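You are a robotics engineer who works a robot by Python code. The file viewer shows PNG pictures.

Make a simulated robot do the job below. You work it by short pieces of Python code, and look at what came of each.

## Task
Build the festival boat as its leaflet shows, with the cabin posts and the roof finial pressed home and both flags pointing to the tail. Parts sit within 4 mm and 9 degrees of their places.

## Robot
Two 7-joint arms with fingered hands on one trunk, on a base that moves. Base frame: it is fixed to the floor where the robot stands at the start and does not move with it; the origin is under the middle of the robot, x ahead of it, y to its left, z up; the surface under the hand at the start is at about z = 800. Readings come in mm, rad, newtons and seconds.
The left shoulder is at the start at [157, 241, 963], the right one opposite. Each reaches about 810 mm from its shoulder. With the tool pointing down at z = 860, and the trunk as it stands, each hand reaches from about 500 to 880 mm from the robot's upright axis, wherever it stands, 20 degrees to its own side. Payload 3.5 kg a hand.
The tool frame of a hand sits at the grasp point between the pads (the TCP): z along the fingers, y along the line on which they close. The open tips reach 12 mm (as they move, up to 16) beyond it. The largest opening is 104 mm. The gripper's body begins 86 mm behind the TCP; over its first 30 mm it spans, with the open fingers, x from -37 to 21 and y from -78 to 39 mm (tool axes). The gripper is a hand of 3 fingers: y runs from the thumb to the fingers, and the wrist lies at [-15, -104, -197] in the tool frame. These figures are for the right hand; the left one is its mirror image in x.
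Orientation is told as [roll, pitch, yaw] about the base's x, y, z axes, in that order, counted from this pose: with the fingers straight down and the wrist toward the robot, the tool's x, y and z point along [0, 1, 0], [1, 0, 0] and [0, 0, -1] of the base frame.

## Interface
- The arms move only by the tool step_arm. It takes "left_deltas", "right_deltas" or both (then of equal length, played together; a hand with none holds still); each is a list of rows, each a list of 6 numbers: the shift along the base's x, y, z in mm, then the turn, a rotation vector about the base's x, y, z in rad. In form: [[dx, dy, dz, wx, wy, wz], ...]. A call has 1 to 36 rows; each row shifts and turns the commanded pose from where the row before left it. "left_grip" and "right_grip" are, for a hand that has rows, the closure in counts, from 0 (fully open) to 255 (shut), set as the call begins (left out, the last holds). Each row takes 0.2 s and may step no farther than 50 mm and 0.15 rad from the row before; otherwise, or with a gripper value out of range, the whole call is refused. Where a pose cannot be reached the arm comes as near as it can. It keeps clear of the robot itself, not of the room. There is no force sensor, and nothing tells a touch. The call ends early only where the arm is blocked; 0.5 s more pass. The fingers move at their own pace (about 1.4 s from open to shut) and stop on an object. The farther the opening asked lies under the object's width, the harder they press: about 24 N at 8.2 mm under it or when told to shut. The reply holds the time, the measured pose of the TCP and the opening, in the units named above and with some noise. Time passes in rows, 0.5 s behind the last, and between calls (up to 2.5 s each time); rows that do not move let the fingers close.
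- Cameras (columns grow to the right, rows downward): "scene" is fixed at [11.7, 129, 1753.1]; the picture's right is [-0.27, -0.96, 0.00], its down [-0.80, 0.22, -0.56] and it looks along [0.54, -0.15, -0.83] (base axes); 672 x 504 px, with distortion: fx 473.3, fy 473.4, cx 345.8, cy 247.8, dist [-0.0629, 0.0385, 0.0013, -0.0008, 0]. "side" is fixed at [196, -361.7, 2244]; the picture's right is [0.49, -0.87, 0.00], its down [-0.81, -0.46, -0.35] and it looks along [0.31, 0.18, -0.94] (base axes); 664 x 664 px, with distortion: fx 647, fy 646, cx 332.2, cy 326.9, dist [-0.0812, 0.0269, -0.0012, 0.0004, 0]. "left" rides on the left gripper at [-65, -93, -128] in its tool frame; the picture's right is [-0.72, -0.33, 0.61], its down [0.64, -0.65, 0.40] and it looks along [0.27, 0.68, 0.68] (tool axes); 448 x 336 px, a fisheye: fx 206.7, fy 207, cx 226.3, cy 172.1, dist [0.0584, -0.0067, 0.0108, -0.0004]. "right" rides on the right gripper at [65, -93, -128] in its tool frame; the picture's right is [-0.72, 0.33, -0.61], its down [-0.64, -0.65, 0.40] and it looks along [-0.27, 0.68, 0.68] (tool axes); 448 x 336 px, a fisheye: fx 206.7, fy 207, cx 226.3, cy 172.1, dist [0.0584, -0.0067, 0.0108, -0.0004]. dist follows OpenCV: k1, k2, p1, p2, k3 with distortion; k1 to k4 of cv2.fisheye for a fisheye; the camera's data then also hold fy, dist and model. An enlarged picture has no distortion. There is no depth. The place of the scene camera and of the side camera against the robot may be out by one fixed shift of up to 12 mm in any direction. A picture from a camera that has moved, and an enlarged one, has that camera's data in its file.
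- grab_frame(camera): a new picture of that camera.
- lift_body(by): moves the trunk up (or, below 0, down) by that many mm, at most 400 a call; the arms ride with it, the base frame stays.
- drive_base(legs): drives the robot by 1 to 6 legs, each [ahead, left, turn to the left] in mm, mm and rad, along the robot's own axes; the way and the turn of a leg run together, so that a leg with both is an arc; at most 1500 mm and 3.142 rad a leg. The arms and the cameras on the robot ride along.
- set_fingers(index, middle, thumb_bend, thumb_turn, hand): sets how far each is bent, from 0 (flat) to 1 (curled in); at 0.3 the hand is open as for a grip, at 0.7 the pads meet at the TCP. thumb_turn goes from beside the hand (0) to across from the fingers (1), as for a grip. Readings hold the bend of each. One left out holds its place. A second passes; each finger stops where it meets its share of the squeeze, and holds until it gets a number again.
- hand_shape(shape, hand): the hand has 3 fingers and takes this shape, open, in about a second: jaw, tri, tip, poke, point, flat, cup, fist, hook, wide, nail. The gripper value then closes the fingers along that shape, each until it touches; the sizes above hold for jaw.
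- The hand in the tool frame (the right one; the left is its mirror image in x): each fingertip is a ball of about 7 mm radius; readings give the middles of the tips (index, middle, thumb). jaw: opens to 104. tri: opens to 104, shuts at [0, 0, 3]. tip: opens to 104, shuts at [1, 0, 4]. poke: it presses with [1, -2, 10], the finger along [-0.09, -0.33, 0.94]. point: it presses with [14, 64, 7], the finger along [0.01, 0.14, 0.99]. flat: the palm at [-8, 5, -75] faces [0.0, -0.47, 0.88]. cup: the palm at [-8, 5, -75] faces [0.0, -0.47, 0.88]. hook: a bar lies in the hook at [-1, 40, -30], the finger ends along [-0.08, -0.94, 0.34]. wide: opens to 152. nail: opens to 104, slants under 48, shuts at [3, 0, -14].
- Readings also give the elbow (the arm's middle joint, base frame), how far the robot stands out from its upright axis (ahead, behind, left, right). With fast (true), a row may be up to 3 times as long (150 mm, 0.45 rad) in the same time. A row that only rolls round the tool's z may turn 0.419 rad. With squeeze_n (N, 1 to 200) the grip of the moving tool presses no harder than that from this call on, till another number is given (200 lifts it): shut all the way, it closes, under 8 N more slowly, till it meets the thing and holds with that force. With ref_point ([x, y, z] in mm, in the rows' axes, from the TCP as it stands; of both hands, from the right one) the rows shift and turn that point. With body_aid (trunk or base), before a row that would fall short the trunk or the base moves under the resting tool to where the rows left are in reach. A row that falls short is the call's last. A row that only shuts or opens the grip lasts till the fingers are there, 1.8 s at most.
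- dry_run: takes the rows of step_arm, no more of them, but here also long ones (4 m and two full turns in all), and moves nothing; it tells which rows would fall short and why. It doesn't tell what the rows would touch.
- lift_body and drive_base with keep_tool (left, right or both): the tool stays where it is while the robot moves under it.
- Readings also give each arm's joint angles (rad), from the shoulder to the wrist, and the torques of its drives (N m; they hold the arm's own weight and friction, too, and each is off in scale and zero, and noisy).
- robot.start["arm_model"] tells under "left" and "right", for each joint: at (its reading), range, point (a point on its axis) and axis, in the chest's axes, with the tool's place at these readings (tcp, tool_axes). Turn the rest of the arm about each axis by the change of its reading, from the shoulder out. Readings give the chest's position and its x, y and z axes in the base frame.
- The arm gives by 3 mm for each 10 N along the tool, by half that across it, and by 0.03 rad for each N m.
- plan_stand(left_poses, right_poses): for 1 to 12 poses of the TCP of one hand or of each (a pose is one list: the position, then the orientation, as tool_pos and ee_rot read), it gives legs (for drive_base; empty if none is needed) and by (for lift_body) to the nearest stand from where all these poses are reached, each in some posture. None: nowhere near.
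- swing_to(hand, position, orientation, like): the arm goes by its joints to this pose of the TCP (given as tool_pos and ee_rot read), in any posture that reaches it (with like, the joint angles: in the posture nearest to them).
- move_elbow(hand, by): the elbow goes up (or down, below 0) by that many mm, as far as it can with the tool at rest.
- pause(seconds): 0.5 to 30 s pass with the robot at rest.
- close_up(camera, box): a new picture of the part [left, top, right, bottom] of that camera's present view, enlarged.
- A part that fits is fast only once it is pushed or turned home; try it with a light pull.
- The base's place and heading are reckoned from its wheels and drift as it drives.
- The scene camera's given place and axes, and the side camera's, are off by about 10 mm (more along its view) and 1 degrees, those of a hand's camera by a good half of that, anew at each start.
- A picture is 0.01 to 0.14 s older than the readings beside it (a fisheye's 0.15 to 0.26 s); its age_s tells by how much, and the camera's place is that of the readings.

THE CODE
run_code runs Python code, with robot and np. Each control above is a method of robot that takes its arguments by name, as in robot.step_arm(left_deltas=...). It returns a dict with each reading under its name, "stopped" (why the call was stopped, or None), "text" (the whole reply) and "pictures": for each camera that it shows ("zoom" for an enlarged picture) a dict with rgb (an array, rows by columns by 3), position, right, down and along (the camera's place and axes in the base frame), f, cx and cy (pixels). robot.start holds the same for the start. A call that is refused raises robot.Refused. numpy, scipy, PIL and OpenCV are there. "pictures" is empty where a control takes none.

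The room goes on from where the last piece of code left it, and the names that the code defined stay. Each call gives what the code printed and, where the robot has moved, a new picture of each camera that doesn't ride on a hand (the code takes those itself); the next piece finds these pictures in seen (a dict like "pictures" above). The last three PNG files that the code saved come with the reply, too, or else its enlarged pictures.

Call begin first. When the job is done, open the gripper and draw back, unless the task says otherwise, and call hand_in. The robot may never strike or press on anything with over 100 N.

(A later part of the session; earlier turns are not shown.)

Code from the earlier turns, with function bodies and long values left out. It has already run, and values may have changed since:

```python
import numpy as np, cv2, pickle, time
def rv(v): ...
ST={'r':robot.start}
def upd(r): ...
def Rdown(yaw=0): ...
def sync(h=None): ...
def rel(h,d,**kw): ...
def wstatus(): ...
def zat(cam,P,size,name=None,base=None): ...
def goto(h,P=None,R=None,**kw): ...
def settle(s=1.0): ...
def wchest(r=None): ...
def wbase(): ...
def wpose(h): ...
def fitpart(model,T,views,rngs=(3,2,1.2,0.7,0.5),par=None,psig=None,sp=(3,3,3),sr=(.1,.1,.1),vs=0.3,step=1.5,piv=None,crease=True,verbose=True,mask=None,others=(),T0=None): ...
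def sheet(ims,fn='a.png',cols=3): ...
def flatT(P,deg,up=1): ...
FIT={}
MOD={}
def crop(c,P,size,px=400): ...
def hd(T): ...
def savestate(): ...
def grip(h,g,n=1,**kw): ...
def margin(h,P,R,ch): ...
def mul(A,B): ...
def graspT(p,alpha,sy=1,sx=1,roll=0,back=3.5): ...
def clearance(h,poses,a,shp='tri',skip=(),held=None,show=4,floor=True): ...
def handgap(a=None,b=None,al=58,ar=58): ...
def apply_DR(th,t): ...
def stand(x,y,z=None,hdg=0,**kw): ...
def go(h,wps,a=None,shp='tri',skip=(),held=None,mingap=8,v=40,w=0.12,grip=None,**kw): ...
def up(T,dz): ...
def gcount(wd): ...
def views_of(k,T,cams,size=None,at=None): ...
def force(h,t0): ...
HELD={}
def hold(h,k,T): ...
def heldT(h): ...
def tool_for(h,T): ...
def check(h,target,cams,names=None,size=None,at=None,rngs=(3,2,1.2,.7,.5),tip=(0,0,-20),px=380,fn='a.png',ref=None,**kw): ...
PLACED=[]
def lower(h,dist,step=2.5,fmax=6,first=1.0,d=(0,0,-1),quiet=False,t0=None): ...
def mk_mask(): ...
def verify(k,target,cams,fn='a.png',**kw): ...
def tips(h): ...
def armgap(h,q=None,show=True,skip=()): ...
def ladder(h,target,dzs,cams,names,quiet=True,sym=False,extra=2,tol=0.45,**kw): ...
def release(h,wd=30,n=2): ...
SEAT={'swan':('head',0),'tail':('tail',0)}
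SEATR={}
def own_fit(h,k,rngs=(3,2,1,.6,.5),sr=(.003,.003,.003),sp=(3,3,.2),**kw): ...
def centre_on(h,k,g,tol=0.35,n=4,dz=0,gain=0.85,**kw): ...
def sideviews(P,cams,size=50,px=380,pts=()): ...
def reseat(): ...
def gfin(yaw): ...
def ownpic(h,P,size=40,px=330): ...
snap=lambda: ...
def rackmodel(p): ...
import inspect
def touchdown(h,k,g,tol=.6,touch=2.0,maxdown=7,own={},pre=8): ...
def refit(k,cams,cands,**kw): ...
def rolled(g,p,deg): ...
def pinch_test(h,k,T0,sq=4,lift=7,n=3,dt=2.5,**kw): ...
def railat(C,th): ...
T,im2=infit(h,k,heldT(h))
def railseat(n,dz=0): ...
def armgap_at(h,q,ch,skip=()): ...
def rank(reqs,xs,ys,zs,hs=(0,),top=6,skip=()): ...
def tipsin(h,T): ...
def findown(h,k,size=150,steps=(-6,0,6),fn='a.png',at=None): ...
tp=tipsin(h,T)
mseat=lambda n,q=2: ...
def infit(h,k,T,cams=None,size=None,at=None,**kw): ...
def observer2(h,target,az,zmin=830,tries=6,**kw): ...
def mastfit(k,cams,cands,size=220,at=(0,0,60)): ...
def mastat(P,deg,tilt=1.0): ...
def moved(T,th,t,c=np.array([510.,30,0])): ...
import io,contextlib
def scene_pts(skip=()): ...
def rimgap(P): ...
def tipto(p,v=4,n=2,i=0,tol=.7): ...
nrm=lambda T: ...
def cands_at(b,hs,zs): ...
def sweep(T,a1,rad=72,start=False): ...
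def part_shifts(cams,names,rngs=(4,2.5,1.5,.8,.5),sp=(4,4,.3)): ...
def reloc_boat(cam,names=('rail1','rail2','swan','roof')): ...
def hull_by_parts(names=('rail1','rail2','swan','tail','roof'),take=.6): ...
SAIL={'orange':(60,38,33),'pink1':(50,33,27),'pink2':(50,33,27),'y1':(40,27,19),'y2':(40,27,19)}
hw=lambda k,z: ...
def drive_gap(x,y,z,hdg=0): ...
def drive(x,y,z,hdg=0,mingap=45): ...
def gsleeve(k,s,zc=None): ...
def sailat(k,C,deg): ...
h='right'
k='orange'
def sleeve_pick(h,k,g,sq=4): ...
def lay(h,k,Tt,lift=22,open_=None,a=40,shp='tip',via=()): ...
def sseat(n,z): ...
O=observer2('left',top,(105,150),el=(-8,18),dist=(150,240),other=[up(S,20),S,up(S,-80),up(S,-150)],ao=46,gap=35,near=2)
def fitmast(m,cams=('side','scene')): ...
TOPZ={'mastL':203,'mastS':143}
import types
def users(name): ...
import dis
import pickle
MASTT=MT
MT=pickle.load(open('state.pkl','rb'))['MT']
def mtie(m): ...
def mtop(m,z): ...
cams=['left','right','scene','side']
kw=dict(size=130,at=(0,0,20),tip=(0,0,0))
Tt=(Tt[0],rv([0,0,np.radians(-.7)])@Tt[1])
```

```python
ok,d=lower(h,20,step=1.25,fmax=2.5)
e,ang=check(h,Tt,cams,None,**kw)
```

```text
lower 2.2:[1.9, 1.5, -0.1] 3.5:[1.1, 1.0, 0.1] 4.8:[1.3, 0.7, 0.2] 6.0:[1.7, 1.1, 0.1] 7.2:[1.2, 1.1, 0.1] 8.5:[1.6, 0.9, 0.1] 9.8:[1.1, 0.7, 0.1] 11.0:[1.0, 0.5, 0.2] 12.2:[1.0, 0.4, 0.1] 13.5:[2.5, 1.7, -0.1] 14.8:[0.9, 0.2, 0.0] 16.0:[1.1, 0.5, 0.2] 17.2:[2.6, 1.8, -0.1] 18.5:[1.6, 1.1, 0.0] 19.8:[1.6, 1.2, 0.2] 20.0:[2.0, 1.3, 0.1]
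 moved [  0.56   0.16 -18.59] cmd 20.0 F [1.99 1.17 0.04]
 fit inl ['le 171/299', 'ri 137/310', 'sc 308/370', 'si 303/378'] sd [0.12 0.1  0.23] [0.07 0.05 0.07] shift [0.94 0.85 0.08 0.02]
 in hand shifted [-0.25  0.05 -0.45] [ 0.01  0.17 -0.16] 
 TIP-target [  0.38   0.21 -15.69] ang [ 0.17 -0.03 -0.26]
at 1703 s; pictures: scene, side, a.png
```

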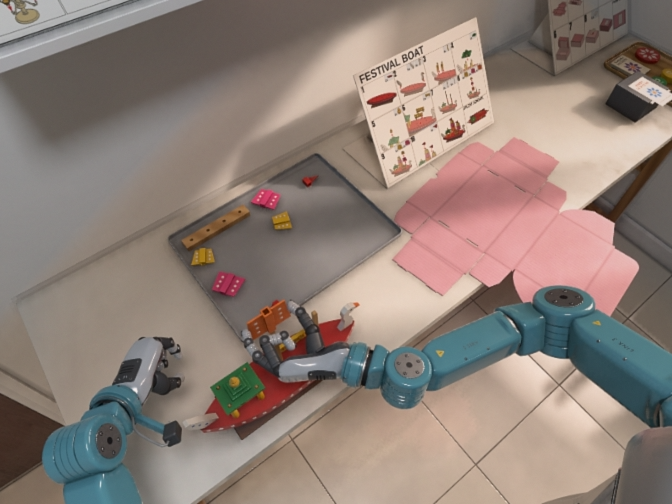

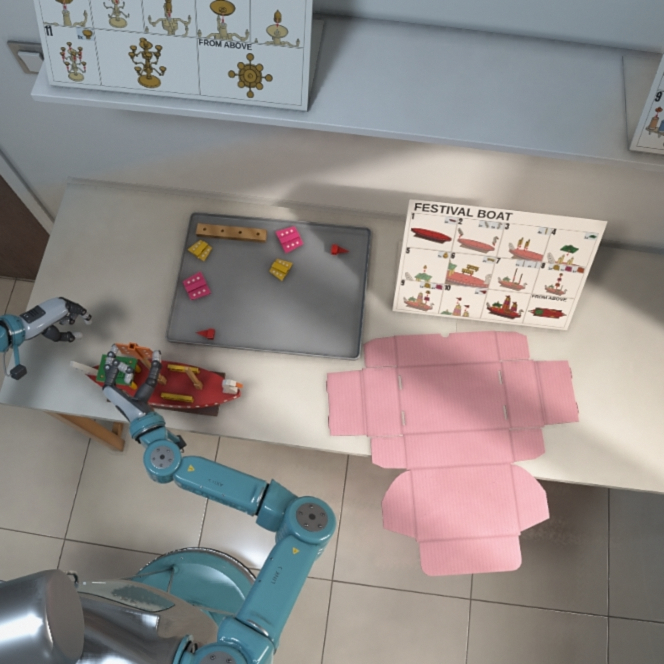

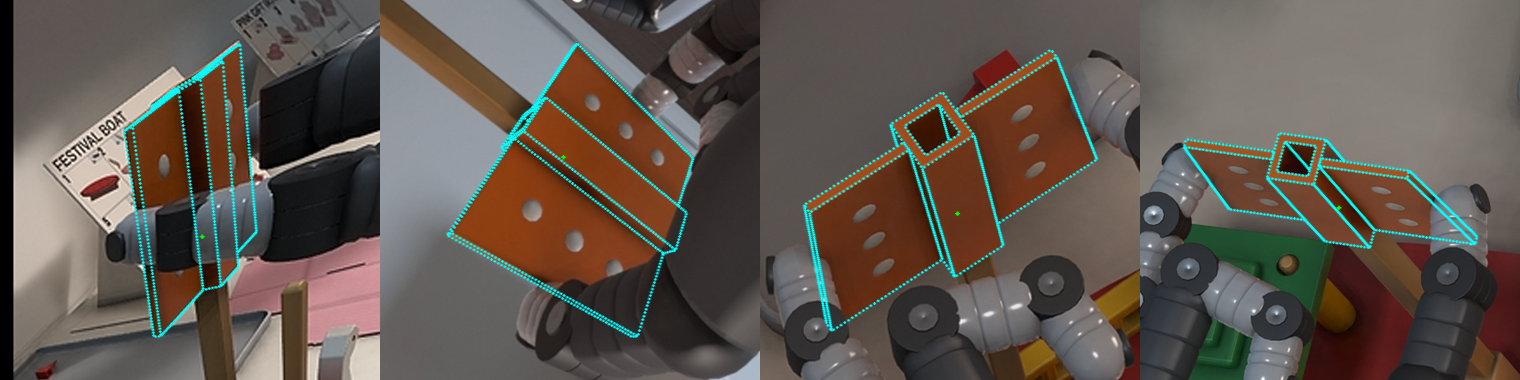

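```python
def slide(h,m,z1,cams,kw,step=15):
    k=HELD[h][0]; H0=HELD[h][1]; Rt=heldT(h)[1]
    while True:
        z=(FIT[k][0]-MASTT[m][0])[2]
        if z<z1+1.5: break
        zn=max(z1,z-step); tg=(mtop(m,zn)[0],FIT[k][1]); e=tg[0]-FIT[k][0]; e[:2]*=.6; P0=wpose(h)[0]; z0=FIT[k][0][2]
        rel(h,e,v=3); settle(.6)
        with contextlib.redirect_stdout(io.StringIO()): e,ang=check(h,(tg[0],Tt[1]),cams,None,fn=None,**kw)
        slip=(FIT[k][0][2]-z0)-(wpose(h)[0][2]-P0[2]); print(' z %.1f'%(FIT[k][0]-MASTT[m][0])[2],'off',e[:2],'ang',ang,'slip %.1f'%slip,ST['r'][h+'_gripper_width'])
        if slip>2.5 or np.linalg.norm(e[:2])>3 or np.abs(ang[:2]).max()>3: print('STOP'); return False
    return True
ok=slide(h,'mastL',54,cams,kw); armgap(h); clearance(h,[wpose(h)],46,'tip',skip=(k,'mastL'))
e,ang=check(h,sseat('main',35),cams,None,**kw)
```

```text
z 171.5 off [0.04 1.3 ] ang [ 0.18 -0.16 -0.14] slip -0.2 64.1
 z 156.4 off [-0.91  0.12] ang [ 0.2  -0.16 -0.2 ] slip 0.1 64.1
 z 142.4 off [-0.7  -0.37] ang [ 0.15 -0.05 -0.06] slip 0.3 64.1
 z 127.6 off [0.61 0.29] ang [ 0.21  0.14 -0.05] slip -0.1 64.1
 z 112.3 off [ 0.65 -0.01] ang [ 0.14  0.16 -0.09] slip 0.4 64.1
 z 97.3 off [-0.25  0.13] ang [ 0.11 -0.01 -0.07] slip -0.4 64.1
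 z 81.7 off [-0.53 -0.35] ang [ 0.11 -0.06 -0.03] slip 0.1 64.1
 z 67.2 off [0.36 0.38] ang [ 0.15  0.02 -0.03] slip -0.1 64.1
 z 53.7 off [0.08 0.65] ang [ 0.12 -0.06 -0.08] slip 0.2 64.1
 arm right rail2 144, hull 150, mastS 157
 gaps: post1 15.4 (index @0), roof 15.8 (index @0), finial 21.7 (index @0), mastS 24.7 (thumb @0)
 fit inl ['le 280/324', 'ri 185/313', 'sc 296/338', 'si 295/340'] sd [0.12 0.09 0.26] [0.06 0.05 0.06] shift [0.83 1.37 0.1  0.02]
 in hand shifted [ 0.04  0.04 -0.01] [ 0.01 -0.   -0.  ] 
 TIP-target [ 0.14  0.73 18.72] ang [ 0.13 -0.06 -0.78]
at 1722 s; pictures: scene, side, a.png
```

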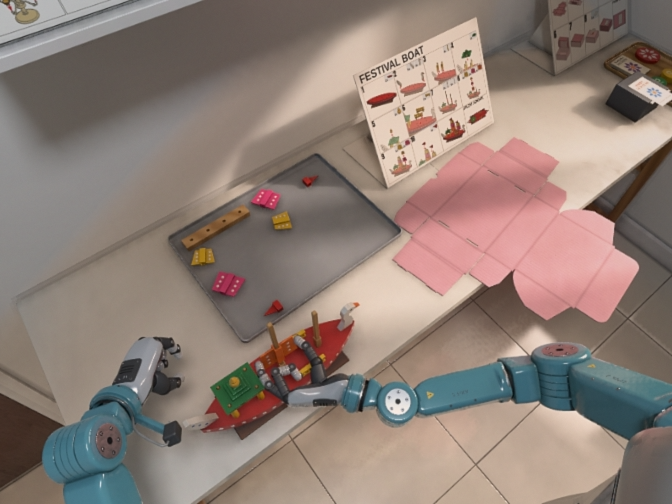

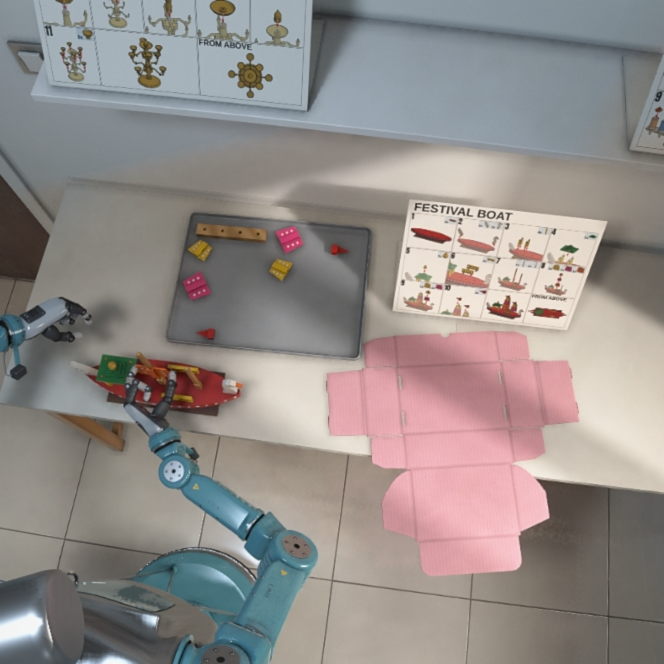

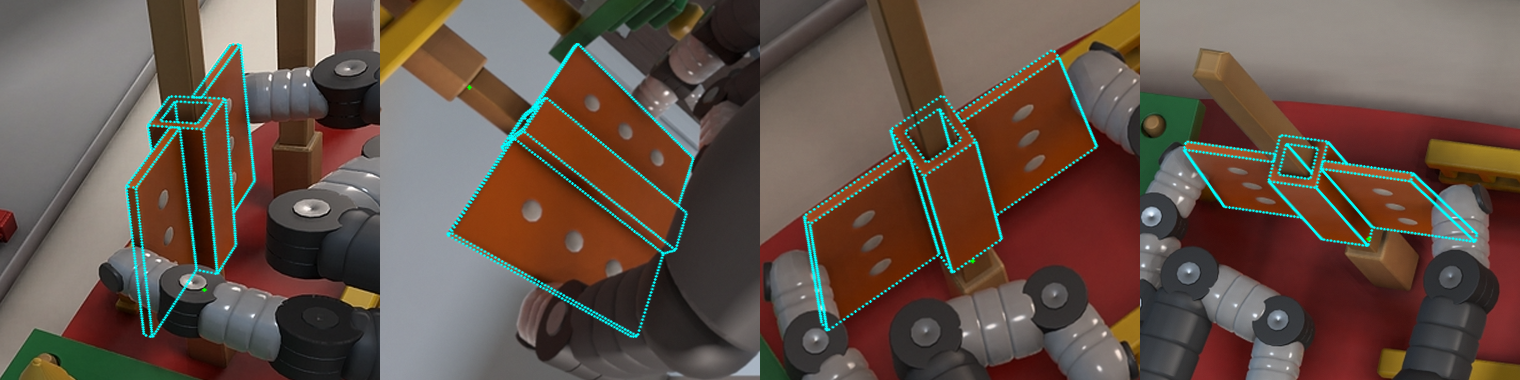

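```python
rel(h,[0,-.4,-4],v=2); settle(.5); release(h,76,n=6); settle(1); print(ST['r']['right_fingertips'])
def placed_sail(k,n,z): PLACED.append(k); SEAT[k]=(n,z); SEATR[k]=rv([0,0,np.pi]); reseat()
placed_sail(k,'main',35); P,R=wpose(h)
go(h,[(P+[-45,-1.5,8],R)],shp='tip',skip=(k,),mingap=6,v=8); settle(.7)
verify(k,sseat('main',35),cams,size=130,at=(0,0,20))
```

```text
[[-0.3, 45.9, 3.6], [-9.1, -4.3, -46.7], [0.5, -47.5, 2.6]]
 gaps: roof 12.3 (index @0), post1 13.0 (index @0), finial 23.9 (index @0)
 fit inl ['le 316/385', 'ri 247/391', 'sc 362/410', 'si 361/404'] sd [0.17 0.16 0.22] [0.05 0.04 0.05] shift [0.28 1.11 0.71 0.57]
 orange moved [-0.25 -0.12 -0.36] turn [ 0.01  0.1  -0.51]
at 1729 s; pictures: scene, side, a.png
```

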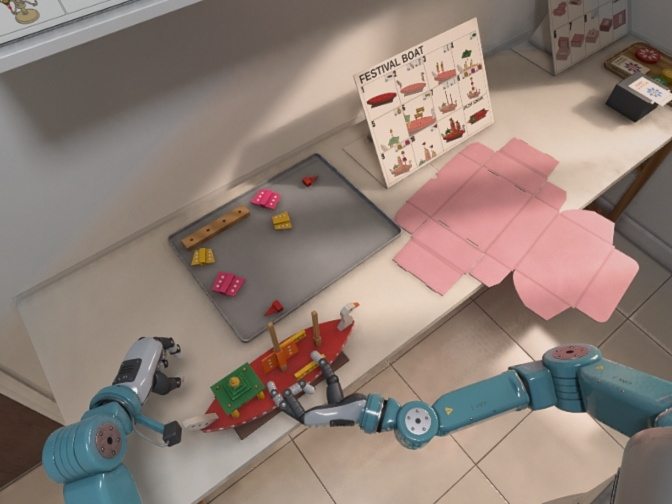

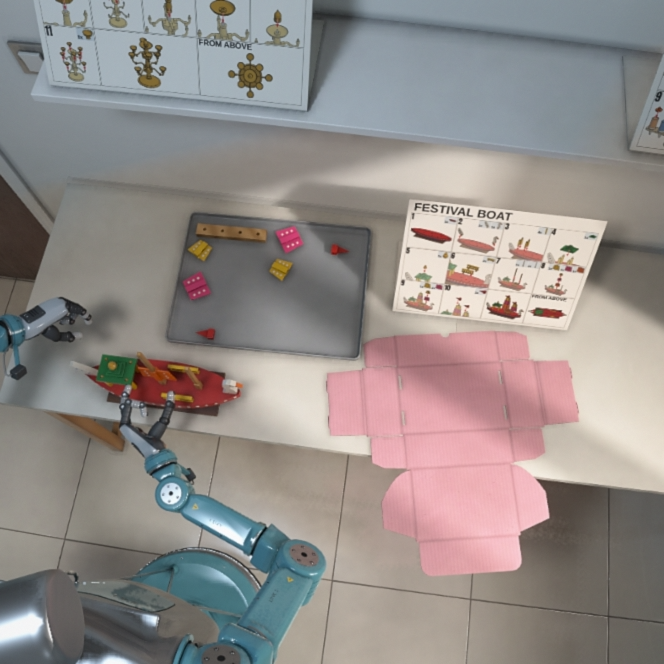

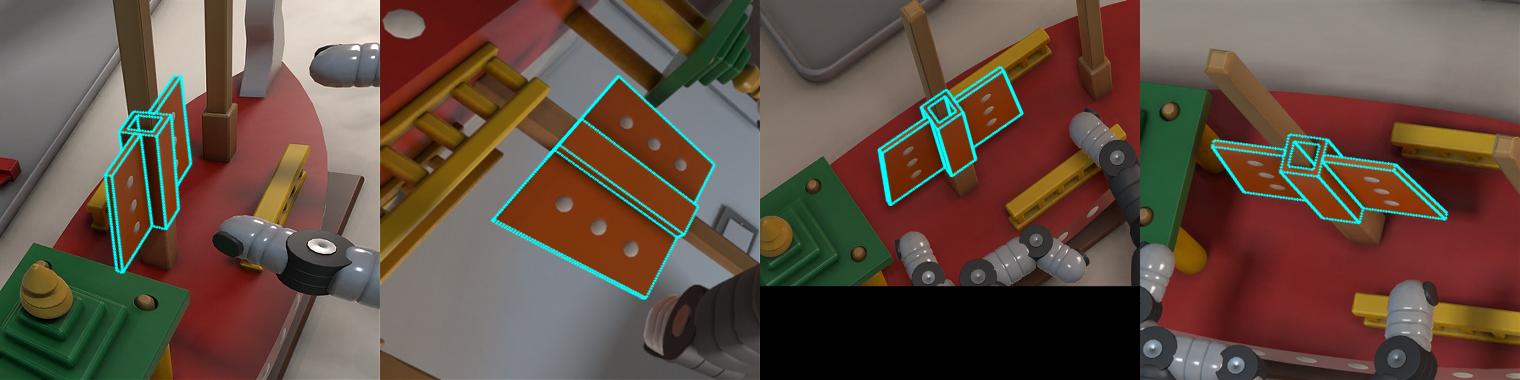

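```python
savestate()
def park_right():
    P,R=wpose('right'); R1=rv([0,.35,0])@R
    go('right',[(np.array([P[0]-5,P[1]-60,P[2]+60]),R1),([380,-230,max(1080,P[2]+40)],R1)],shp='tip',mingap=15,v=25); go('right',[([400,-380,1100],Rdown(20))],shp='tip',mingap=15,w=.1)
def park_left():
    P,R=wpose('left'); go('left',[up((P,R),50),([400,310,1150],Rdown(-30))],shp='tip',mingap=25)
park_right(); park_left(); k='pink2'
for zc in (8,12,16,20,25):
    g=graspT([.3,0,zc],0,-1); print(zc,end=''); clearance(h,[mul(FIT[k],g)],hw(k,zc)+7.5+3.5,'tip',skip=(k,),floor=False)
g=graspT([.3,0,12],0,-1); A=mul(FIT[k],g); rank([(h,*A),(h,*up(A,100))],(20,48),range(-100,151,50),(1070,1110,1150),top=4);
```

```text
gaps: roof 26.1 (index @0), post1 33.0 (index @0), orange 38.3 (index @0)
 gaps: floor 271.1 (thumb @5)
 gaps: roof 75.6 (thumb @0), finial 76.4 (thumb @0), post2 78.8 (thumb @0)
8 gaps: rim 5.7 (index @0), y2 10.4 (thumb @0), rack 15.5 (index @0), wall 51.0 (index @0)
12 gaps: rim 4.3 (index @0), y2 13.3 (thumb @0), rack 19.3 (index @0), wall 49.3 (index @0)
16 gaps: rim 2.8 (index @0), y2 16.2 (thumb @0), rack 23.1 (index @0), wall 47.9 (index @0)
20 gaps: rim 1.5 (index @0), y2 19.1 (thumb @0), rack 26.9 (index @0), wall 46.0 (index @0)
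25 gaps: rim -0.3 (index @0), y2 22.6 (thumb @0), rack 31.7 (index @0), wall 42.8 (index @0)
  stand (48, 0, 1070, 0) margin 0.46 armgap 119 swan
  stand (48, -50, 1070, 0) margin 0.44 armgap 134 rim
  stand (48, 50, 1070, 0) margin 0.43 armgap 86 swan
  stand (48, -100, 1070, 0) margin 0.36 armgap 133 rim
at 1738 s; pictures: scene, side
```

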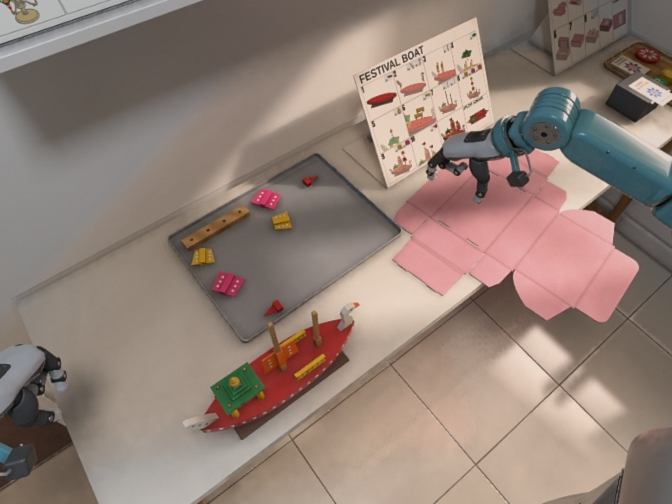

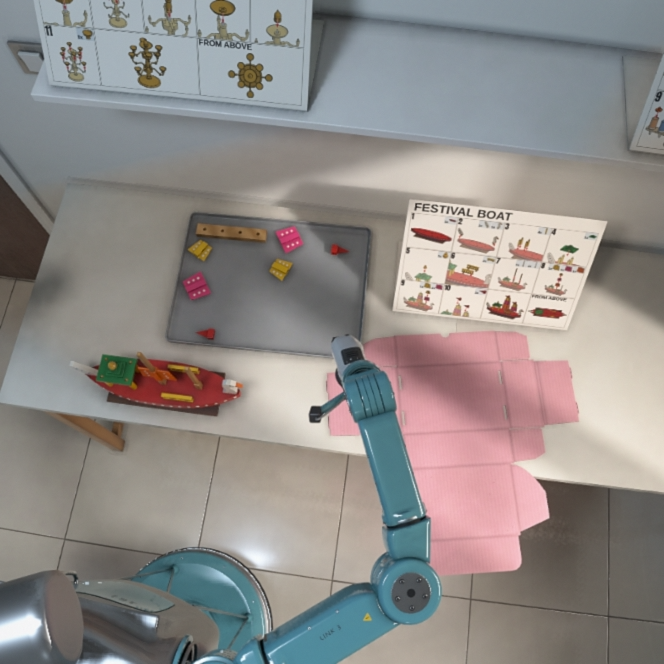

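```python
def drive(x,y,z,hdg=0,mingap=45):
    b=wbase()
    if z<wchest()[0][2]-15:
        if drive_gap(b[0],b[1],z,np.degrees(b[2]))<mingap: raise RuntimeError('lowering too close')
        upd(robot.lift_body(by=float(z-wchest()[0][2]))); sync(); settle(.5)
    if drive_gap(x,y,z,hdg)<mingap: raise RuntimeError('drive too close')
    stand(x,y,z,hdg=hdg); settle(.8)
drive(48,-10,1078); armgap('left'); armgap('right')
k='y2'; g=gsleeve(k,1); A=mul(FIT[k],g); grip(h,gcount(52),n=3,squeeze_n=10)
for C,deg in (((650,-320),-40),((630,-320),-30),((620,-300),-45)): print(C,deg,margin(h,*mul(sailat(k,C,deg),g),wchest()),margin(h,*mul(sailat(k,C,deg),graspT([.3,0,20],0,-1)),wchest()))
go(h,[up(A,120),up(A,40)],shp='tip',mingap=15); settle(.8); armgap(h)
s,d=findown(h,k,size=130,steps=(-5,0,5))
```

```text
drive gaps [(109, 'tail'), (136, 'floor')]
 drive gaps [(111, 'tail'), (113, 'leaflet')]
 base [ 53.57 -13.27   0.  ] chest z 1075.0
 arm left floor 127, tail 141, roof 176
 arm right floor 158, shelf 184, leaflet 190
(650, -320) -40 0.609959639291038 0.9632578141056092
(630, -320) -30 0.5485560011169999 0.9085594252571636
(620, -300) -45 0.5299899567385649 0.7602528201366368
 gaps: y2 28.8 (index @12), floor 40.1 (index @12), pink2 56.0 (index @12)
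 arm right floor 127, rim 133, leaflet 137
 found 0.72 drift [-5.14 -4.85  0.19] -0.70 deg
at 1750 s; pictures: scene, side, a.png
```

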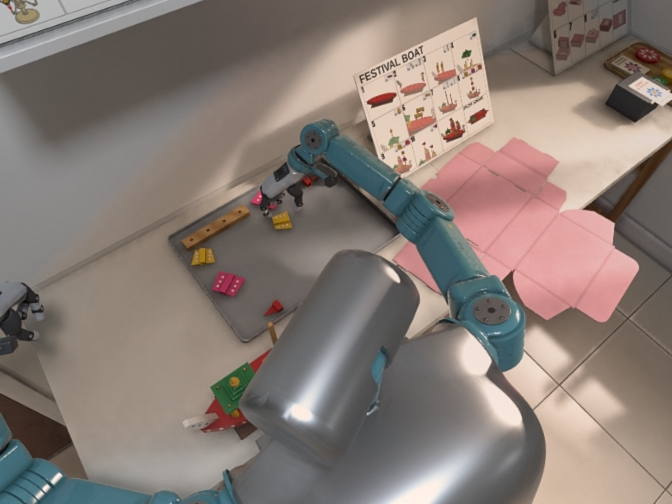

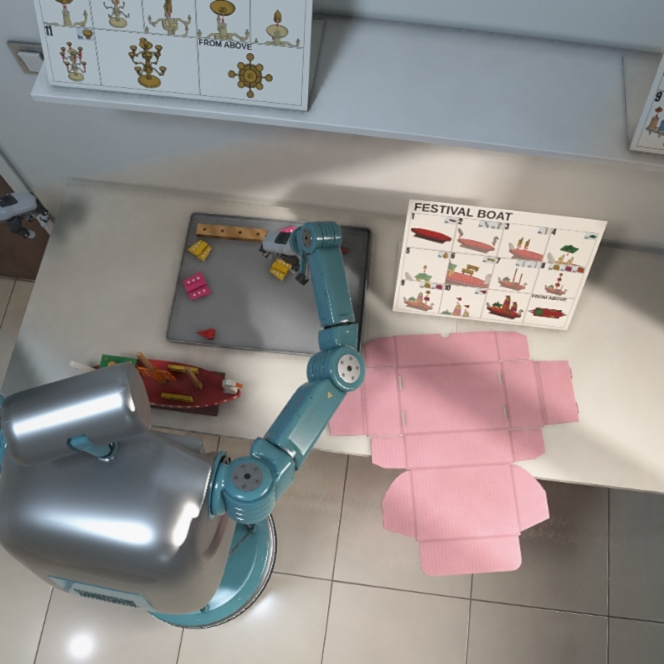

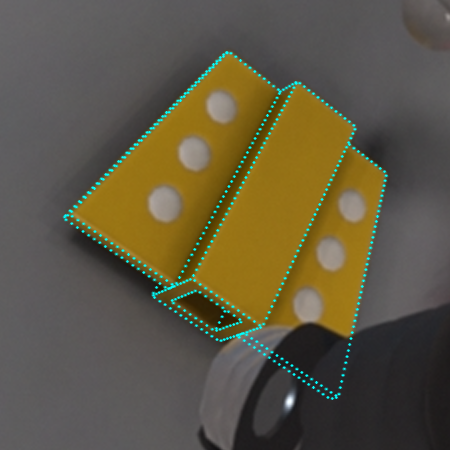

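```python
apply_DR(0,d); T=sleeve_pick(h,k,g)
Tt=sailat(k,(605,-305),-50); print(margin(h,*tool_for(h,Tt),wchest())); im=lay(h,k,Tt,open_=52,a=25)
FIT[k]=flatT([*FIT[k][0][:2],811.45],hd(FIT[k])); armgap(h)
k='pink2'; g=graspT([1.3,0,8],0,-1); A=mul(FIT[k],g); grip(h,gcount(2*hw(k,8)+8),n=3)
go(h,[up(A,70),up(A,30)],shp='tip',mingap=10,w=.1); settle(.8); FIT['y2']=refit('y2',['side','scene'],[FIT['y2']],size=120); s,d=findown(h,k,size=140,steps=(0,),fn='b.png')
```

```text
centre [-0.56 -0.53 -3.23] tool axes [ 0.41 -0.69  3.22]
  centre [ 0.27 -0.63 -1.36] tool axes [-0.44 -0.51  1.36]
  centre [ 0.01 -0.77 -5.24] tool axes [-0.18 -0.75  5.24]
  centre [-0.57 -0.07 -2.26] tool axes [ 0.55 -0.25  2.26]
  centre [0.5  0.09 0.34] tool axes [-0.45  0.24 -0.33]
 F [ 0.18 -0.12 -0.06] [array([ 0.83,  0.4 , 52.97]), array([  0.75,  -0.66, -14.23])]
 closed [[-0.6, 22.9, 4.2], [-9.0, -4.3, -55.4], [0.4, -25.8, 3.2]] 35.3 [0.15 0.2  0.04]
 part moved [0.14 0.1  0.12]
 lifted [[-0.6, 22.9, 4.2], [-9.0, -4.3, -55.4], [0.4, -25.8, 3.2]]
 P [ 710.43 -197.59  821.97] x [0.01 0.02 1.  ] tips in part [-0.47  0.7  43.69] [-0.71 -0.02 -5.02] ['145/203'] 35.4
 P [ 710.42 -197.57  822.01] x [0.01 0.02 1.  ] tips in part [-0.49  0.71 43.71] [-0.75 -0.   -5.01] ['145/203'] 35.4
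0.42632719811134256
 gaps: floor 9.4 (index @0), pink2 23.9 (part @0), rack 54.8 (index @0)
 arm right floor 110, swan 137, rim 143
 lower 2.0:[0.4, -0.0, -0.3] 3.0:[0.7, -0.4, -0.6] 4.0:[0.4, 0.1, -0.3] 5.0:[-0.9, 0.2, 2.2]
 moved [ 0.98 -0.38 -3.74] cmd 5.0 F [ 0.6  -0.13  1.25]
 P [ 592.06 -290.44  813.01] x [-0.    0.02  1.  ] tips in part [ 0.36  0.07 42.71] [ 0.11 -0.15 -4.4 ] ['92/196'] 33.7
 arm right floor 140, swan 155, rim 172
 gaps: pink2 24.8 (index @15), rim 24.9 (index @15), rack 25.5 (index @15)
 0.44 [ 590.44 -289.41  811.45] -49.8 [0, 254] [300, 278]
 found 0.77 drift [ 0.72 -1.89 -0.25] -0.92 deg
at 1785 s; pictures: scene, side, a.png, b.png
```

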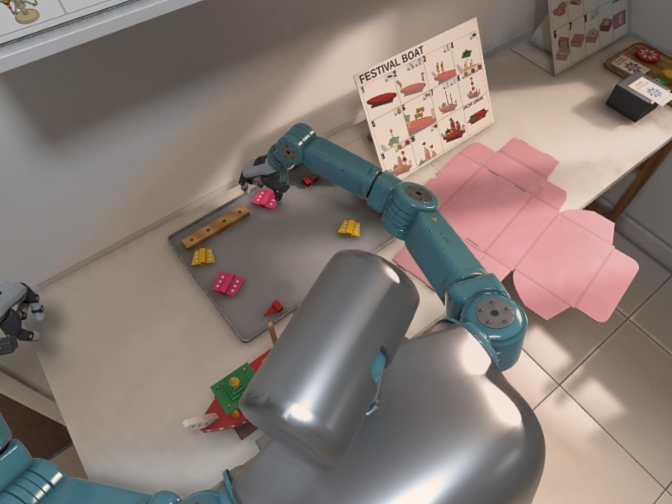

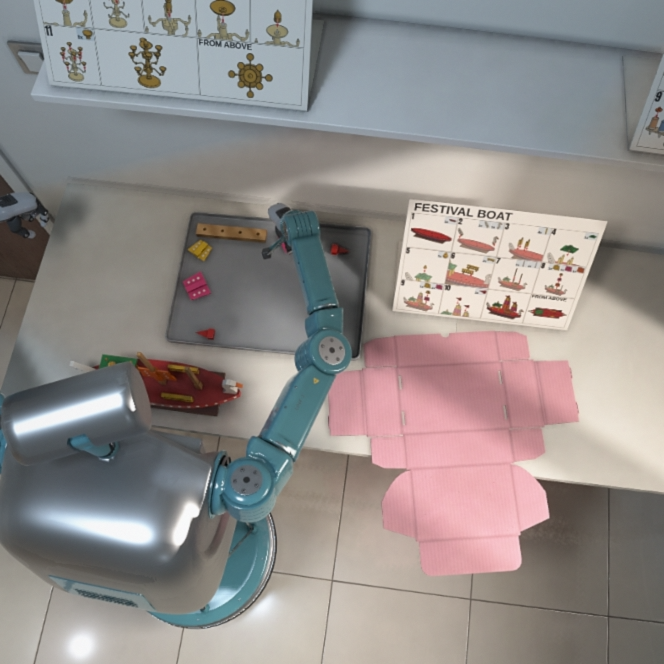

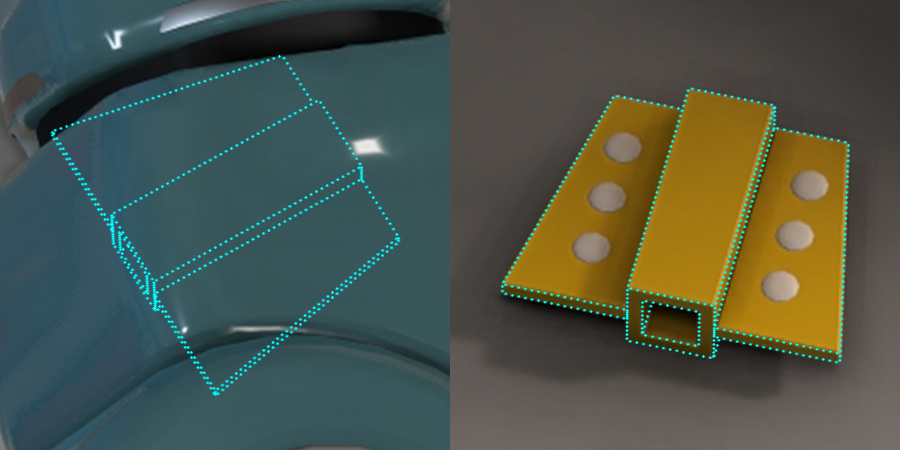

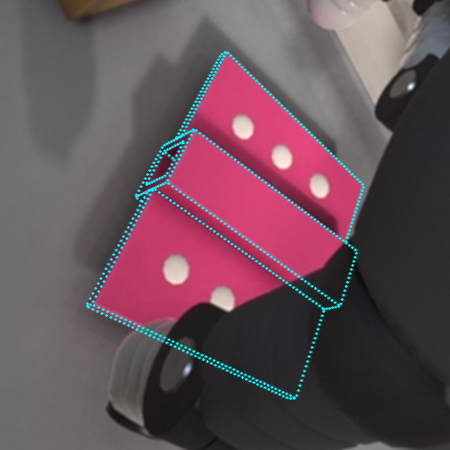

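```python
apply_DR(0,d); A=mul(FIT[k],g); goto(h,*up(A,14),v=6); settle(.6); e=centre_on(h,k,g,tol=.7,n=3,gain=.75,dz=12); print(ST['r']['right_fingertips'])
ok,dd=lower(h,12+e[2]*-1,step=1.5,fmax=2.5); T0=own_fit(h,k); print(tipsin(h,T0)[::2],tips(h)[:,2]-804.4); ims=[ownpic(h,wpose(h)[0],120,400)]
if ok:
    grip(h,gcount(2*hw(k,8)-3),n=6,squeeze_n=2); settle(1); print(ST['r']['right_fingertips'],force(h,ST['t0']))
    u=wpose(h)[1][:,1]; rel(h,[-25*u[0],-25*u[1],.5],v=2); settle(.6); print(force(h,ST['t0'])); ims.append(ownpic(h,wpose(h)[0],120,400))
    grip(h,gcount(2*hw(k,8)+9),n=5); settle(.8); rel(h,[0,0,22],v=8); settle(.6)
    FIT[k]=(FIT[k][0]+[-25*u[0],-25*u[1],0],FIT[k][1]); FIT[k]=refit(k,[h],[flatT(FIT[k][0]+u*dd_,hd(FIT[k])+a) for a in (0,5,10) for dd_ in (0,3)],size=140)
sheet(ims,'b.png')
```

```text
centre [-0.94  2.31 -3.92] tool axes [2.45 0.46 3.92]
  centre [-0.26  0.31 -0.64] tool axes [ 0.4  -0.05  0.64]
[[0.4, 43.5, 4.4], [-8.9, -3.8, -46.7], [0.2, -44.0, 2.4]]
 lower 2.5:[0.2, -0.2, -0.3] 4.0:[0.3, -0.1, -0.1] 5.5:[0.4, 0.4, -0.2] 7.0:[0.2, -0.2, -0.2] 8.5:[0.2, -0.1, 0.0] 10.0:[0.2, 0.3, -0.2] 11.5:[-0.3, -0.2, 0.4] 12.6:[0.6, 0.0, -0.1]
 moved [  0.17  -0.03 -11.08] cmd 12.642991517264477 F [ 0.68  0.22 -0.57]
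[array([  1.74, -43.92,   8.82]), array([ 3.98, 43.57,  8.26])] [ 9.43 60.21 10.82]
[[0.0, 38.0, 3.9], [-8.8, -4.0, -48.6], [0.5, -39.2, 3.3]] [0.54 0.34 0.02]
[ 0.57  0.22 -0.21]
 0.73 [ 766.98 -178.36  811.69] -55.7 [197] [269]
 0.73 [ 766.99 -178.36  811.67] -55.7 [196] [269]
 0.72 [ 766.99 -178.36  811.68] -55.7 [195] [269]
at 1804 s; pictures: scene, side, a.png, b.png
```

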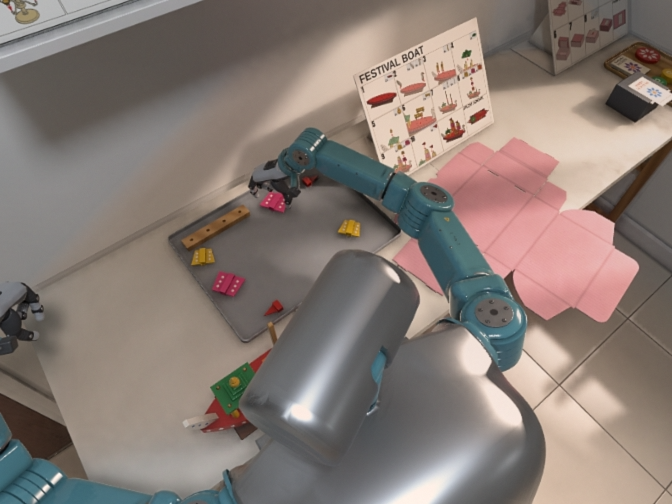

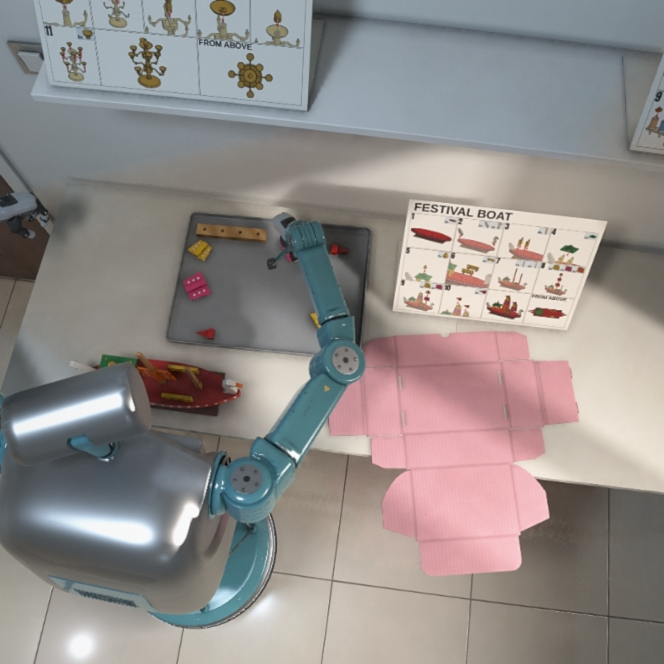

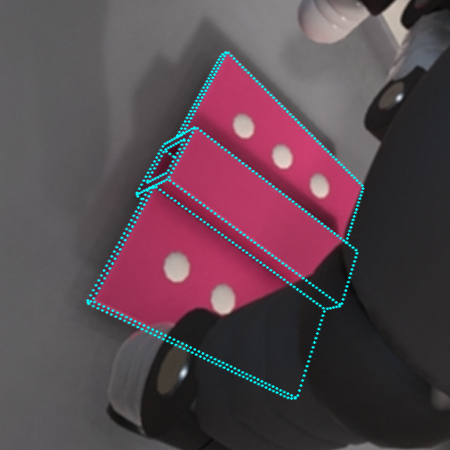

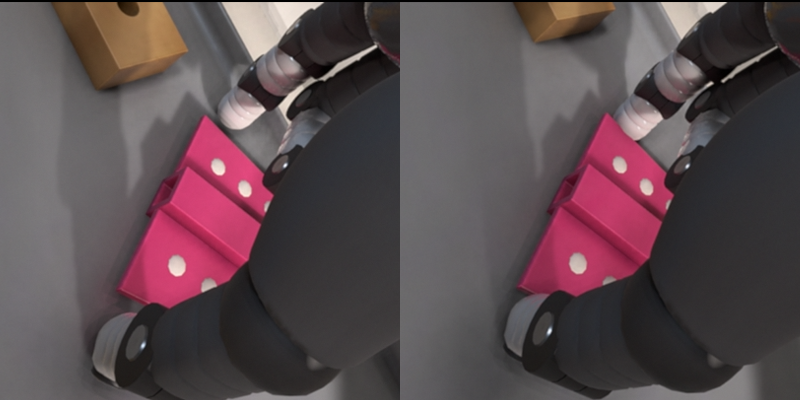

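```python
def wing_pick(h,k,sy,zc=None,sq=5):
    zc=zc or SAIL[k][0]*.53; FIT[k]=flatT([*FIT[k][0][:2],811.45],hd(FIT[k])); g=graspT([.3,0,zc],0,sy); A=mul(FIT[k],g); w=2*hw(k,zc)+11
    if abs(ST['r'][h+'_gripper_width']-w)>3.5: grip(h,gcount(w),n=4,squeeze_n=10)
    clearance(h,[A],w/2+7.5,'tip',skip=(k,),floor=False); go(h,[up(A,25)],shp='tip',mingap=5,v=15,w=.1); settle(.6)
    T0=touchdown(h,k,g,touch=1.6); print(tipsin(h,T0)[::2])
    T=pinch_test(h,k,T0,sq=sq,lift=8,n=3,dt=4); hold(h,k,T); FIT[k]=T; return T
T=wing_pick(h,k,-1)
```

```text
gaps: rim 18.1 (index @0), rack 34.9 (index @0), wall 62.8 (index @0), flag2 68.4 (thumb @0)
 gaps: pink2 17.0 (thumb @0), floor 22.4 (thumb @0), rack 27.9 (index @0)
  centre [-0.32  0.91 -4.16] tool axes [0.92 0.27 4.16]
  centre [-0.92 -0.12 -1.  ] tool axes [ 0.42 -0.83  1.01]
  centre [0.26 0.14 0.37] tool axes [-0.03  0.29 -0.37]
 touch ['-0.7', '0.1', '0.8', '1.9'] off [-0.54  0.56 -0.06] tips z [ 7.15 58.53  7.96] F [1.18 0.07 1.74]
[array([ -0.11, -43.47,  26.86]), array([ 1.  , 43.73, 26.41])]
 closed [[-0.6, 34.8, 4.1], [-8.8, -3.1, -56.9], [0.9, -35.6, 3.2]] 56.2 [1.41 0.75 2.5 ]
 part moved [ 0.13  0.35 -0.06]
 lifted [[-0.6, 34.8, 4.1], [-8.8, -3.1, -56.9], [0.9, -35.6, 3.2]]
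 P [ 766.25 -179.19  816.4 ] x [-0.01  0.    1.  ] tips in part [  0.38 -35.38  26.39] [ 2.16 35.01 25.05] ['220/290'] 56.1
 P [ 766.35 -178.99  816.21] x [-0.01  0.    1.  ] tips in part [  0.51 -35.27  26.46] [ 2.29 35.11 25.09] ['223/292'] 56.1
 P [ 766.37 -179.02  816.19] x [-0.01  0.    1.  ] tips in part [  0.5  -35.28  26.41] [ 2.33 35.11 25.05] ['223/292'] 56.1
at 1825 s; pictures: scene, side, a.png
```

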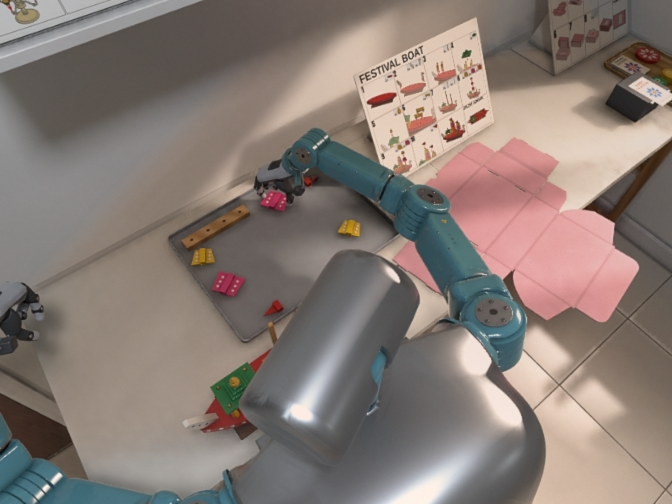

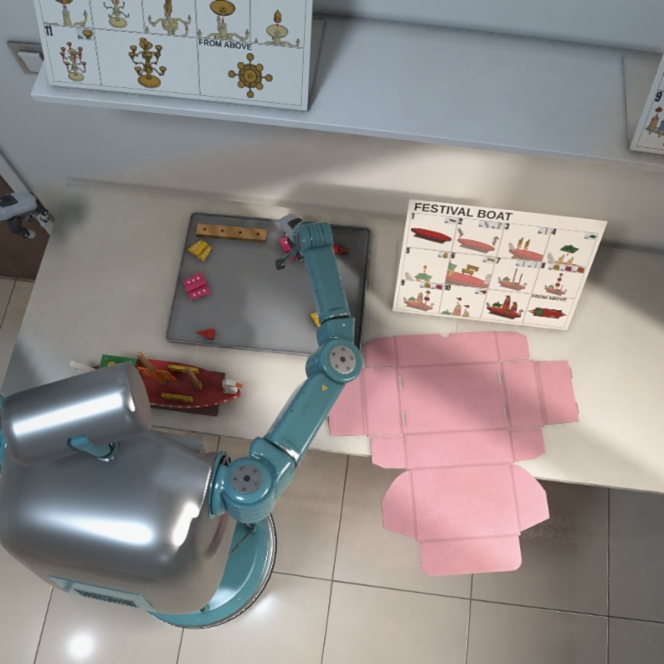

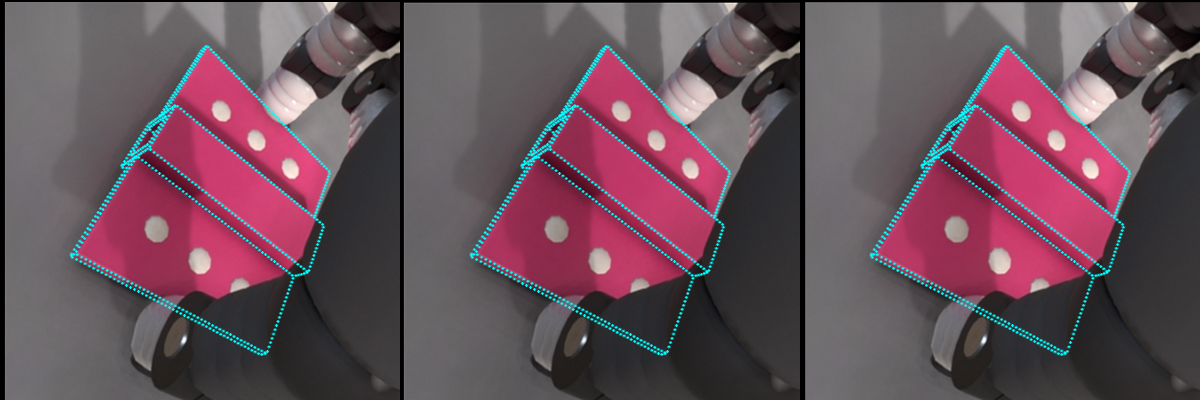

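```python
def to_upright(h,k,P1,a=38):
    S=tool_for(h,sseat('main',205)); P,R=wpose(h); Rc=rv([0,0,wbase()[2]])@S[1]
    go(h,[(P+[0,0,40],R),(np.array([min(P[0],740),P[1],P[2]+110]),R)],a=a,shp='tip',held=HELD[h],mingap=1.5,v=20)
    go(h,[(P1,Rc)],a=a,shp='tip',held=HELD[h],v=25,w=.08,mingap=15); armgap(h); settle(.5)
    T,im=infit(h,k,heldT(h)); hold(h,k,T); FIT[k]=T; return im
def reloc_masts(cam,names=('mastL','mastS')):
    out=[]; mk=mk_mask()
    for m in names:
        H=TOPZ[m]; vs=views_of(m,MASTT[m],[cam],110,(0,0,H-30)); res=[]
        if not vs: continue
        for dx in (-5,0,5):
            for dy in (-6,0,6):
                try: T,info=fitpart(MOD[m],(MASTT[m][0]+[dx,dy,0],MASTT[m][1]),vs,rngs=(4,2.5,1.5,.8,.5),sp=(5,5,.5),sr=(.002,)*3,mask=mk,verbose=False,vs=.01,others=[(MOD[o],FIT[o]) for o in PLACED if o!=m]); res.append((info['inl'][0],info['nvis'][0],T))
                except Exception: pass
        if res: n,v,T=max(res,key=lambda t:t[0]); print('  ',m,T[0]-MASTT[m][0],n,v); out+=[(n,T[0]-MASTT[m][0])] if n>.4*v and n>60 else []
    if not out: print(' no mast found'); return False
    d=-sum(n*s for n,s in out)/sum(n for n,s in out); d[2]=0; print(' drift',d); apply_DR(0,d); return True
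im=to_upright(h,k,[700,-230,975]); tp=tipsin(h,FIT[k]); assert tp[2][0]<3.6
drive(-190,-50,1225); hull_by_parts(); MASTT={m:fitmast(m) for m in ('mastL','mastS')}
OL=O; go('left',[up(OL,90),OL],shp='tip',mingap=30,v=30); settle(.8); armgap('left'); reloc_masts('left')
T,im2=infit(h,k,heldT(h)); hold(h,k,T); FIT[k]=T; sheet([im,im2])
```

```text
gaps: floor 4.9 (part @0), rim 23.6 (index @0), rack 30.8 (part @0)
 gaps: floor 89.9 (cam @15), hull inf (index @0)
 arm right floor 129, rim 134, y2 151
 P [ 705.99 -232.1   947.53] x [-1.   -0.06  0.02] tips in part [  1.26 -34.82  26.53] [ 4.08 35.51 24.42] ['192/294'] 56.0
Traceback (most recent call last):
  File "code223", line 18, in <module>
    im=to_upright(h,k,[700,-230,975]); tp=tipsin(h,FIT[k]); assert tp[2][0]<3.6
                                                                   ^^^^^^^^^^^^
AssertionError
at 1832 s; pictures: scene, side, 9003_zoom.png
```

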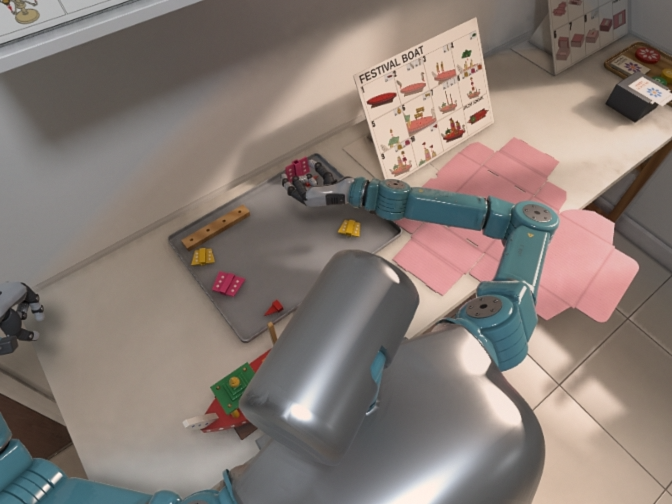

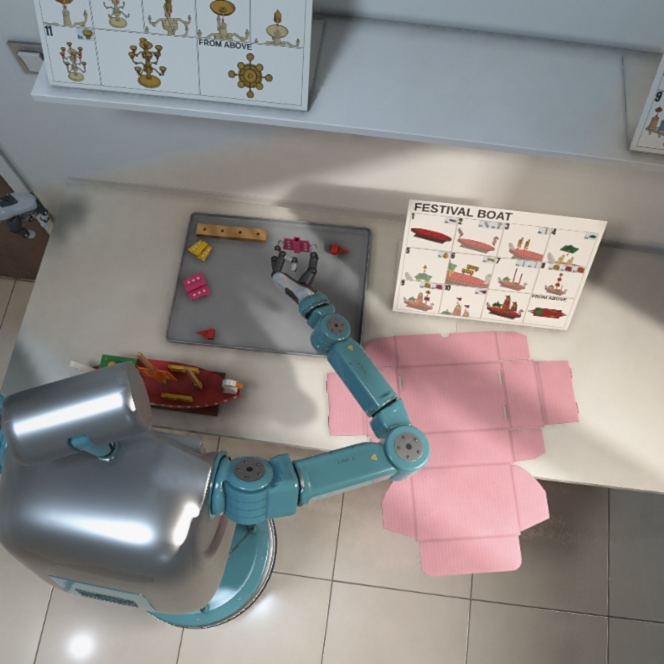

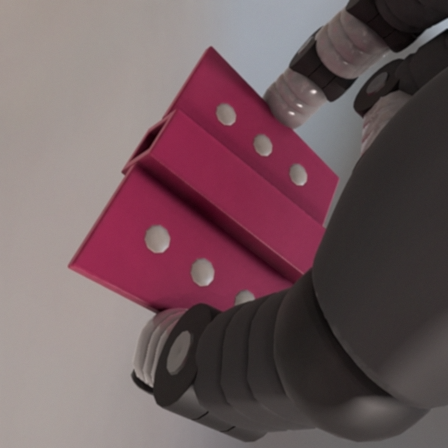

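```python
T,im=infit(h,k,FIT[k],['side','scene',h],size=110,at=(0,0,25)); print(ST['r']['right_fingertips'])
th_=tips(h)[2]; ix=tips(h)[0]
sheet([crop(zat(c,p,45),p,40,420) for p in (th_,ix) for c in ('side','scene')],cols=4)
```

```text
P [ 706.08 -230.89  947.39] x [-1.   -0.03  0.01] tips in part [  2.05 -33.76  26.42] [ 2.78 36.64 24.87] ['262/319', '230/271', '151/294'] 56.0
[[-0.6, 34.8, 4.1], [-8.8, -3.1, -56.9], [0.9, -35.6, 3.2]]
at 1832 s; pictures: a.png
```

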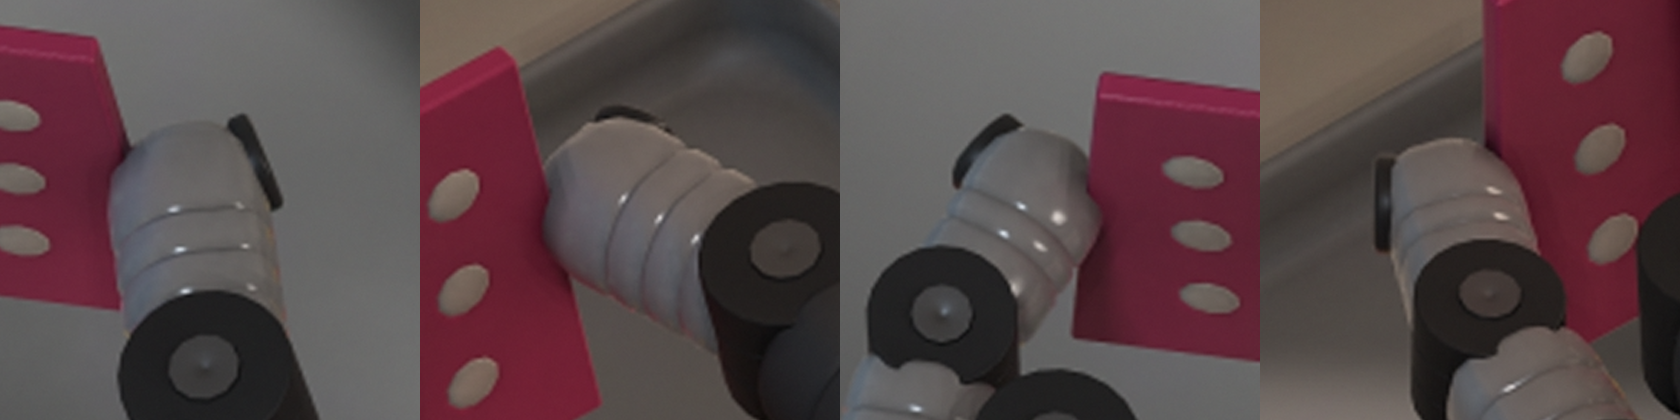

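```python
def samebox(h,secs=4,box=[190,130,330,235]):
    f=lambda: robot.close_up(camera=h,box=box)['pictures']['zoom']['rgb']
    a=f(); settle(secs); b=f(); ga,gb=[cv2.cvtColor(x,cv2.COLOR_RGB2GRAY).astype(np.float32) for x in (a,b)]
    p0=cv2.goodFeaturesToTrack(ga.astype(np.uint8),60,.05,10); p1,st,_=cv2.calcOpticalFlowPyrLK(ga.astype(np.uint8),gb.astype(np.uint8),p0,None,winSize=(31,31))
    mv=np.linalg.norm((p1-p0)[st[:,0]==1,0],axis=1); print(' flow px: median %.2f max %.2f'%(np.median(mv),mv.max()),ST['r'][h+'_gripper_width']); return [a,b]
sheet(samebox(h),cols=2)
```

```text
flow px: median 0.47 max 0.97 56.0
at 1836 s; pictures: scene, side, a.png
```

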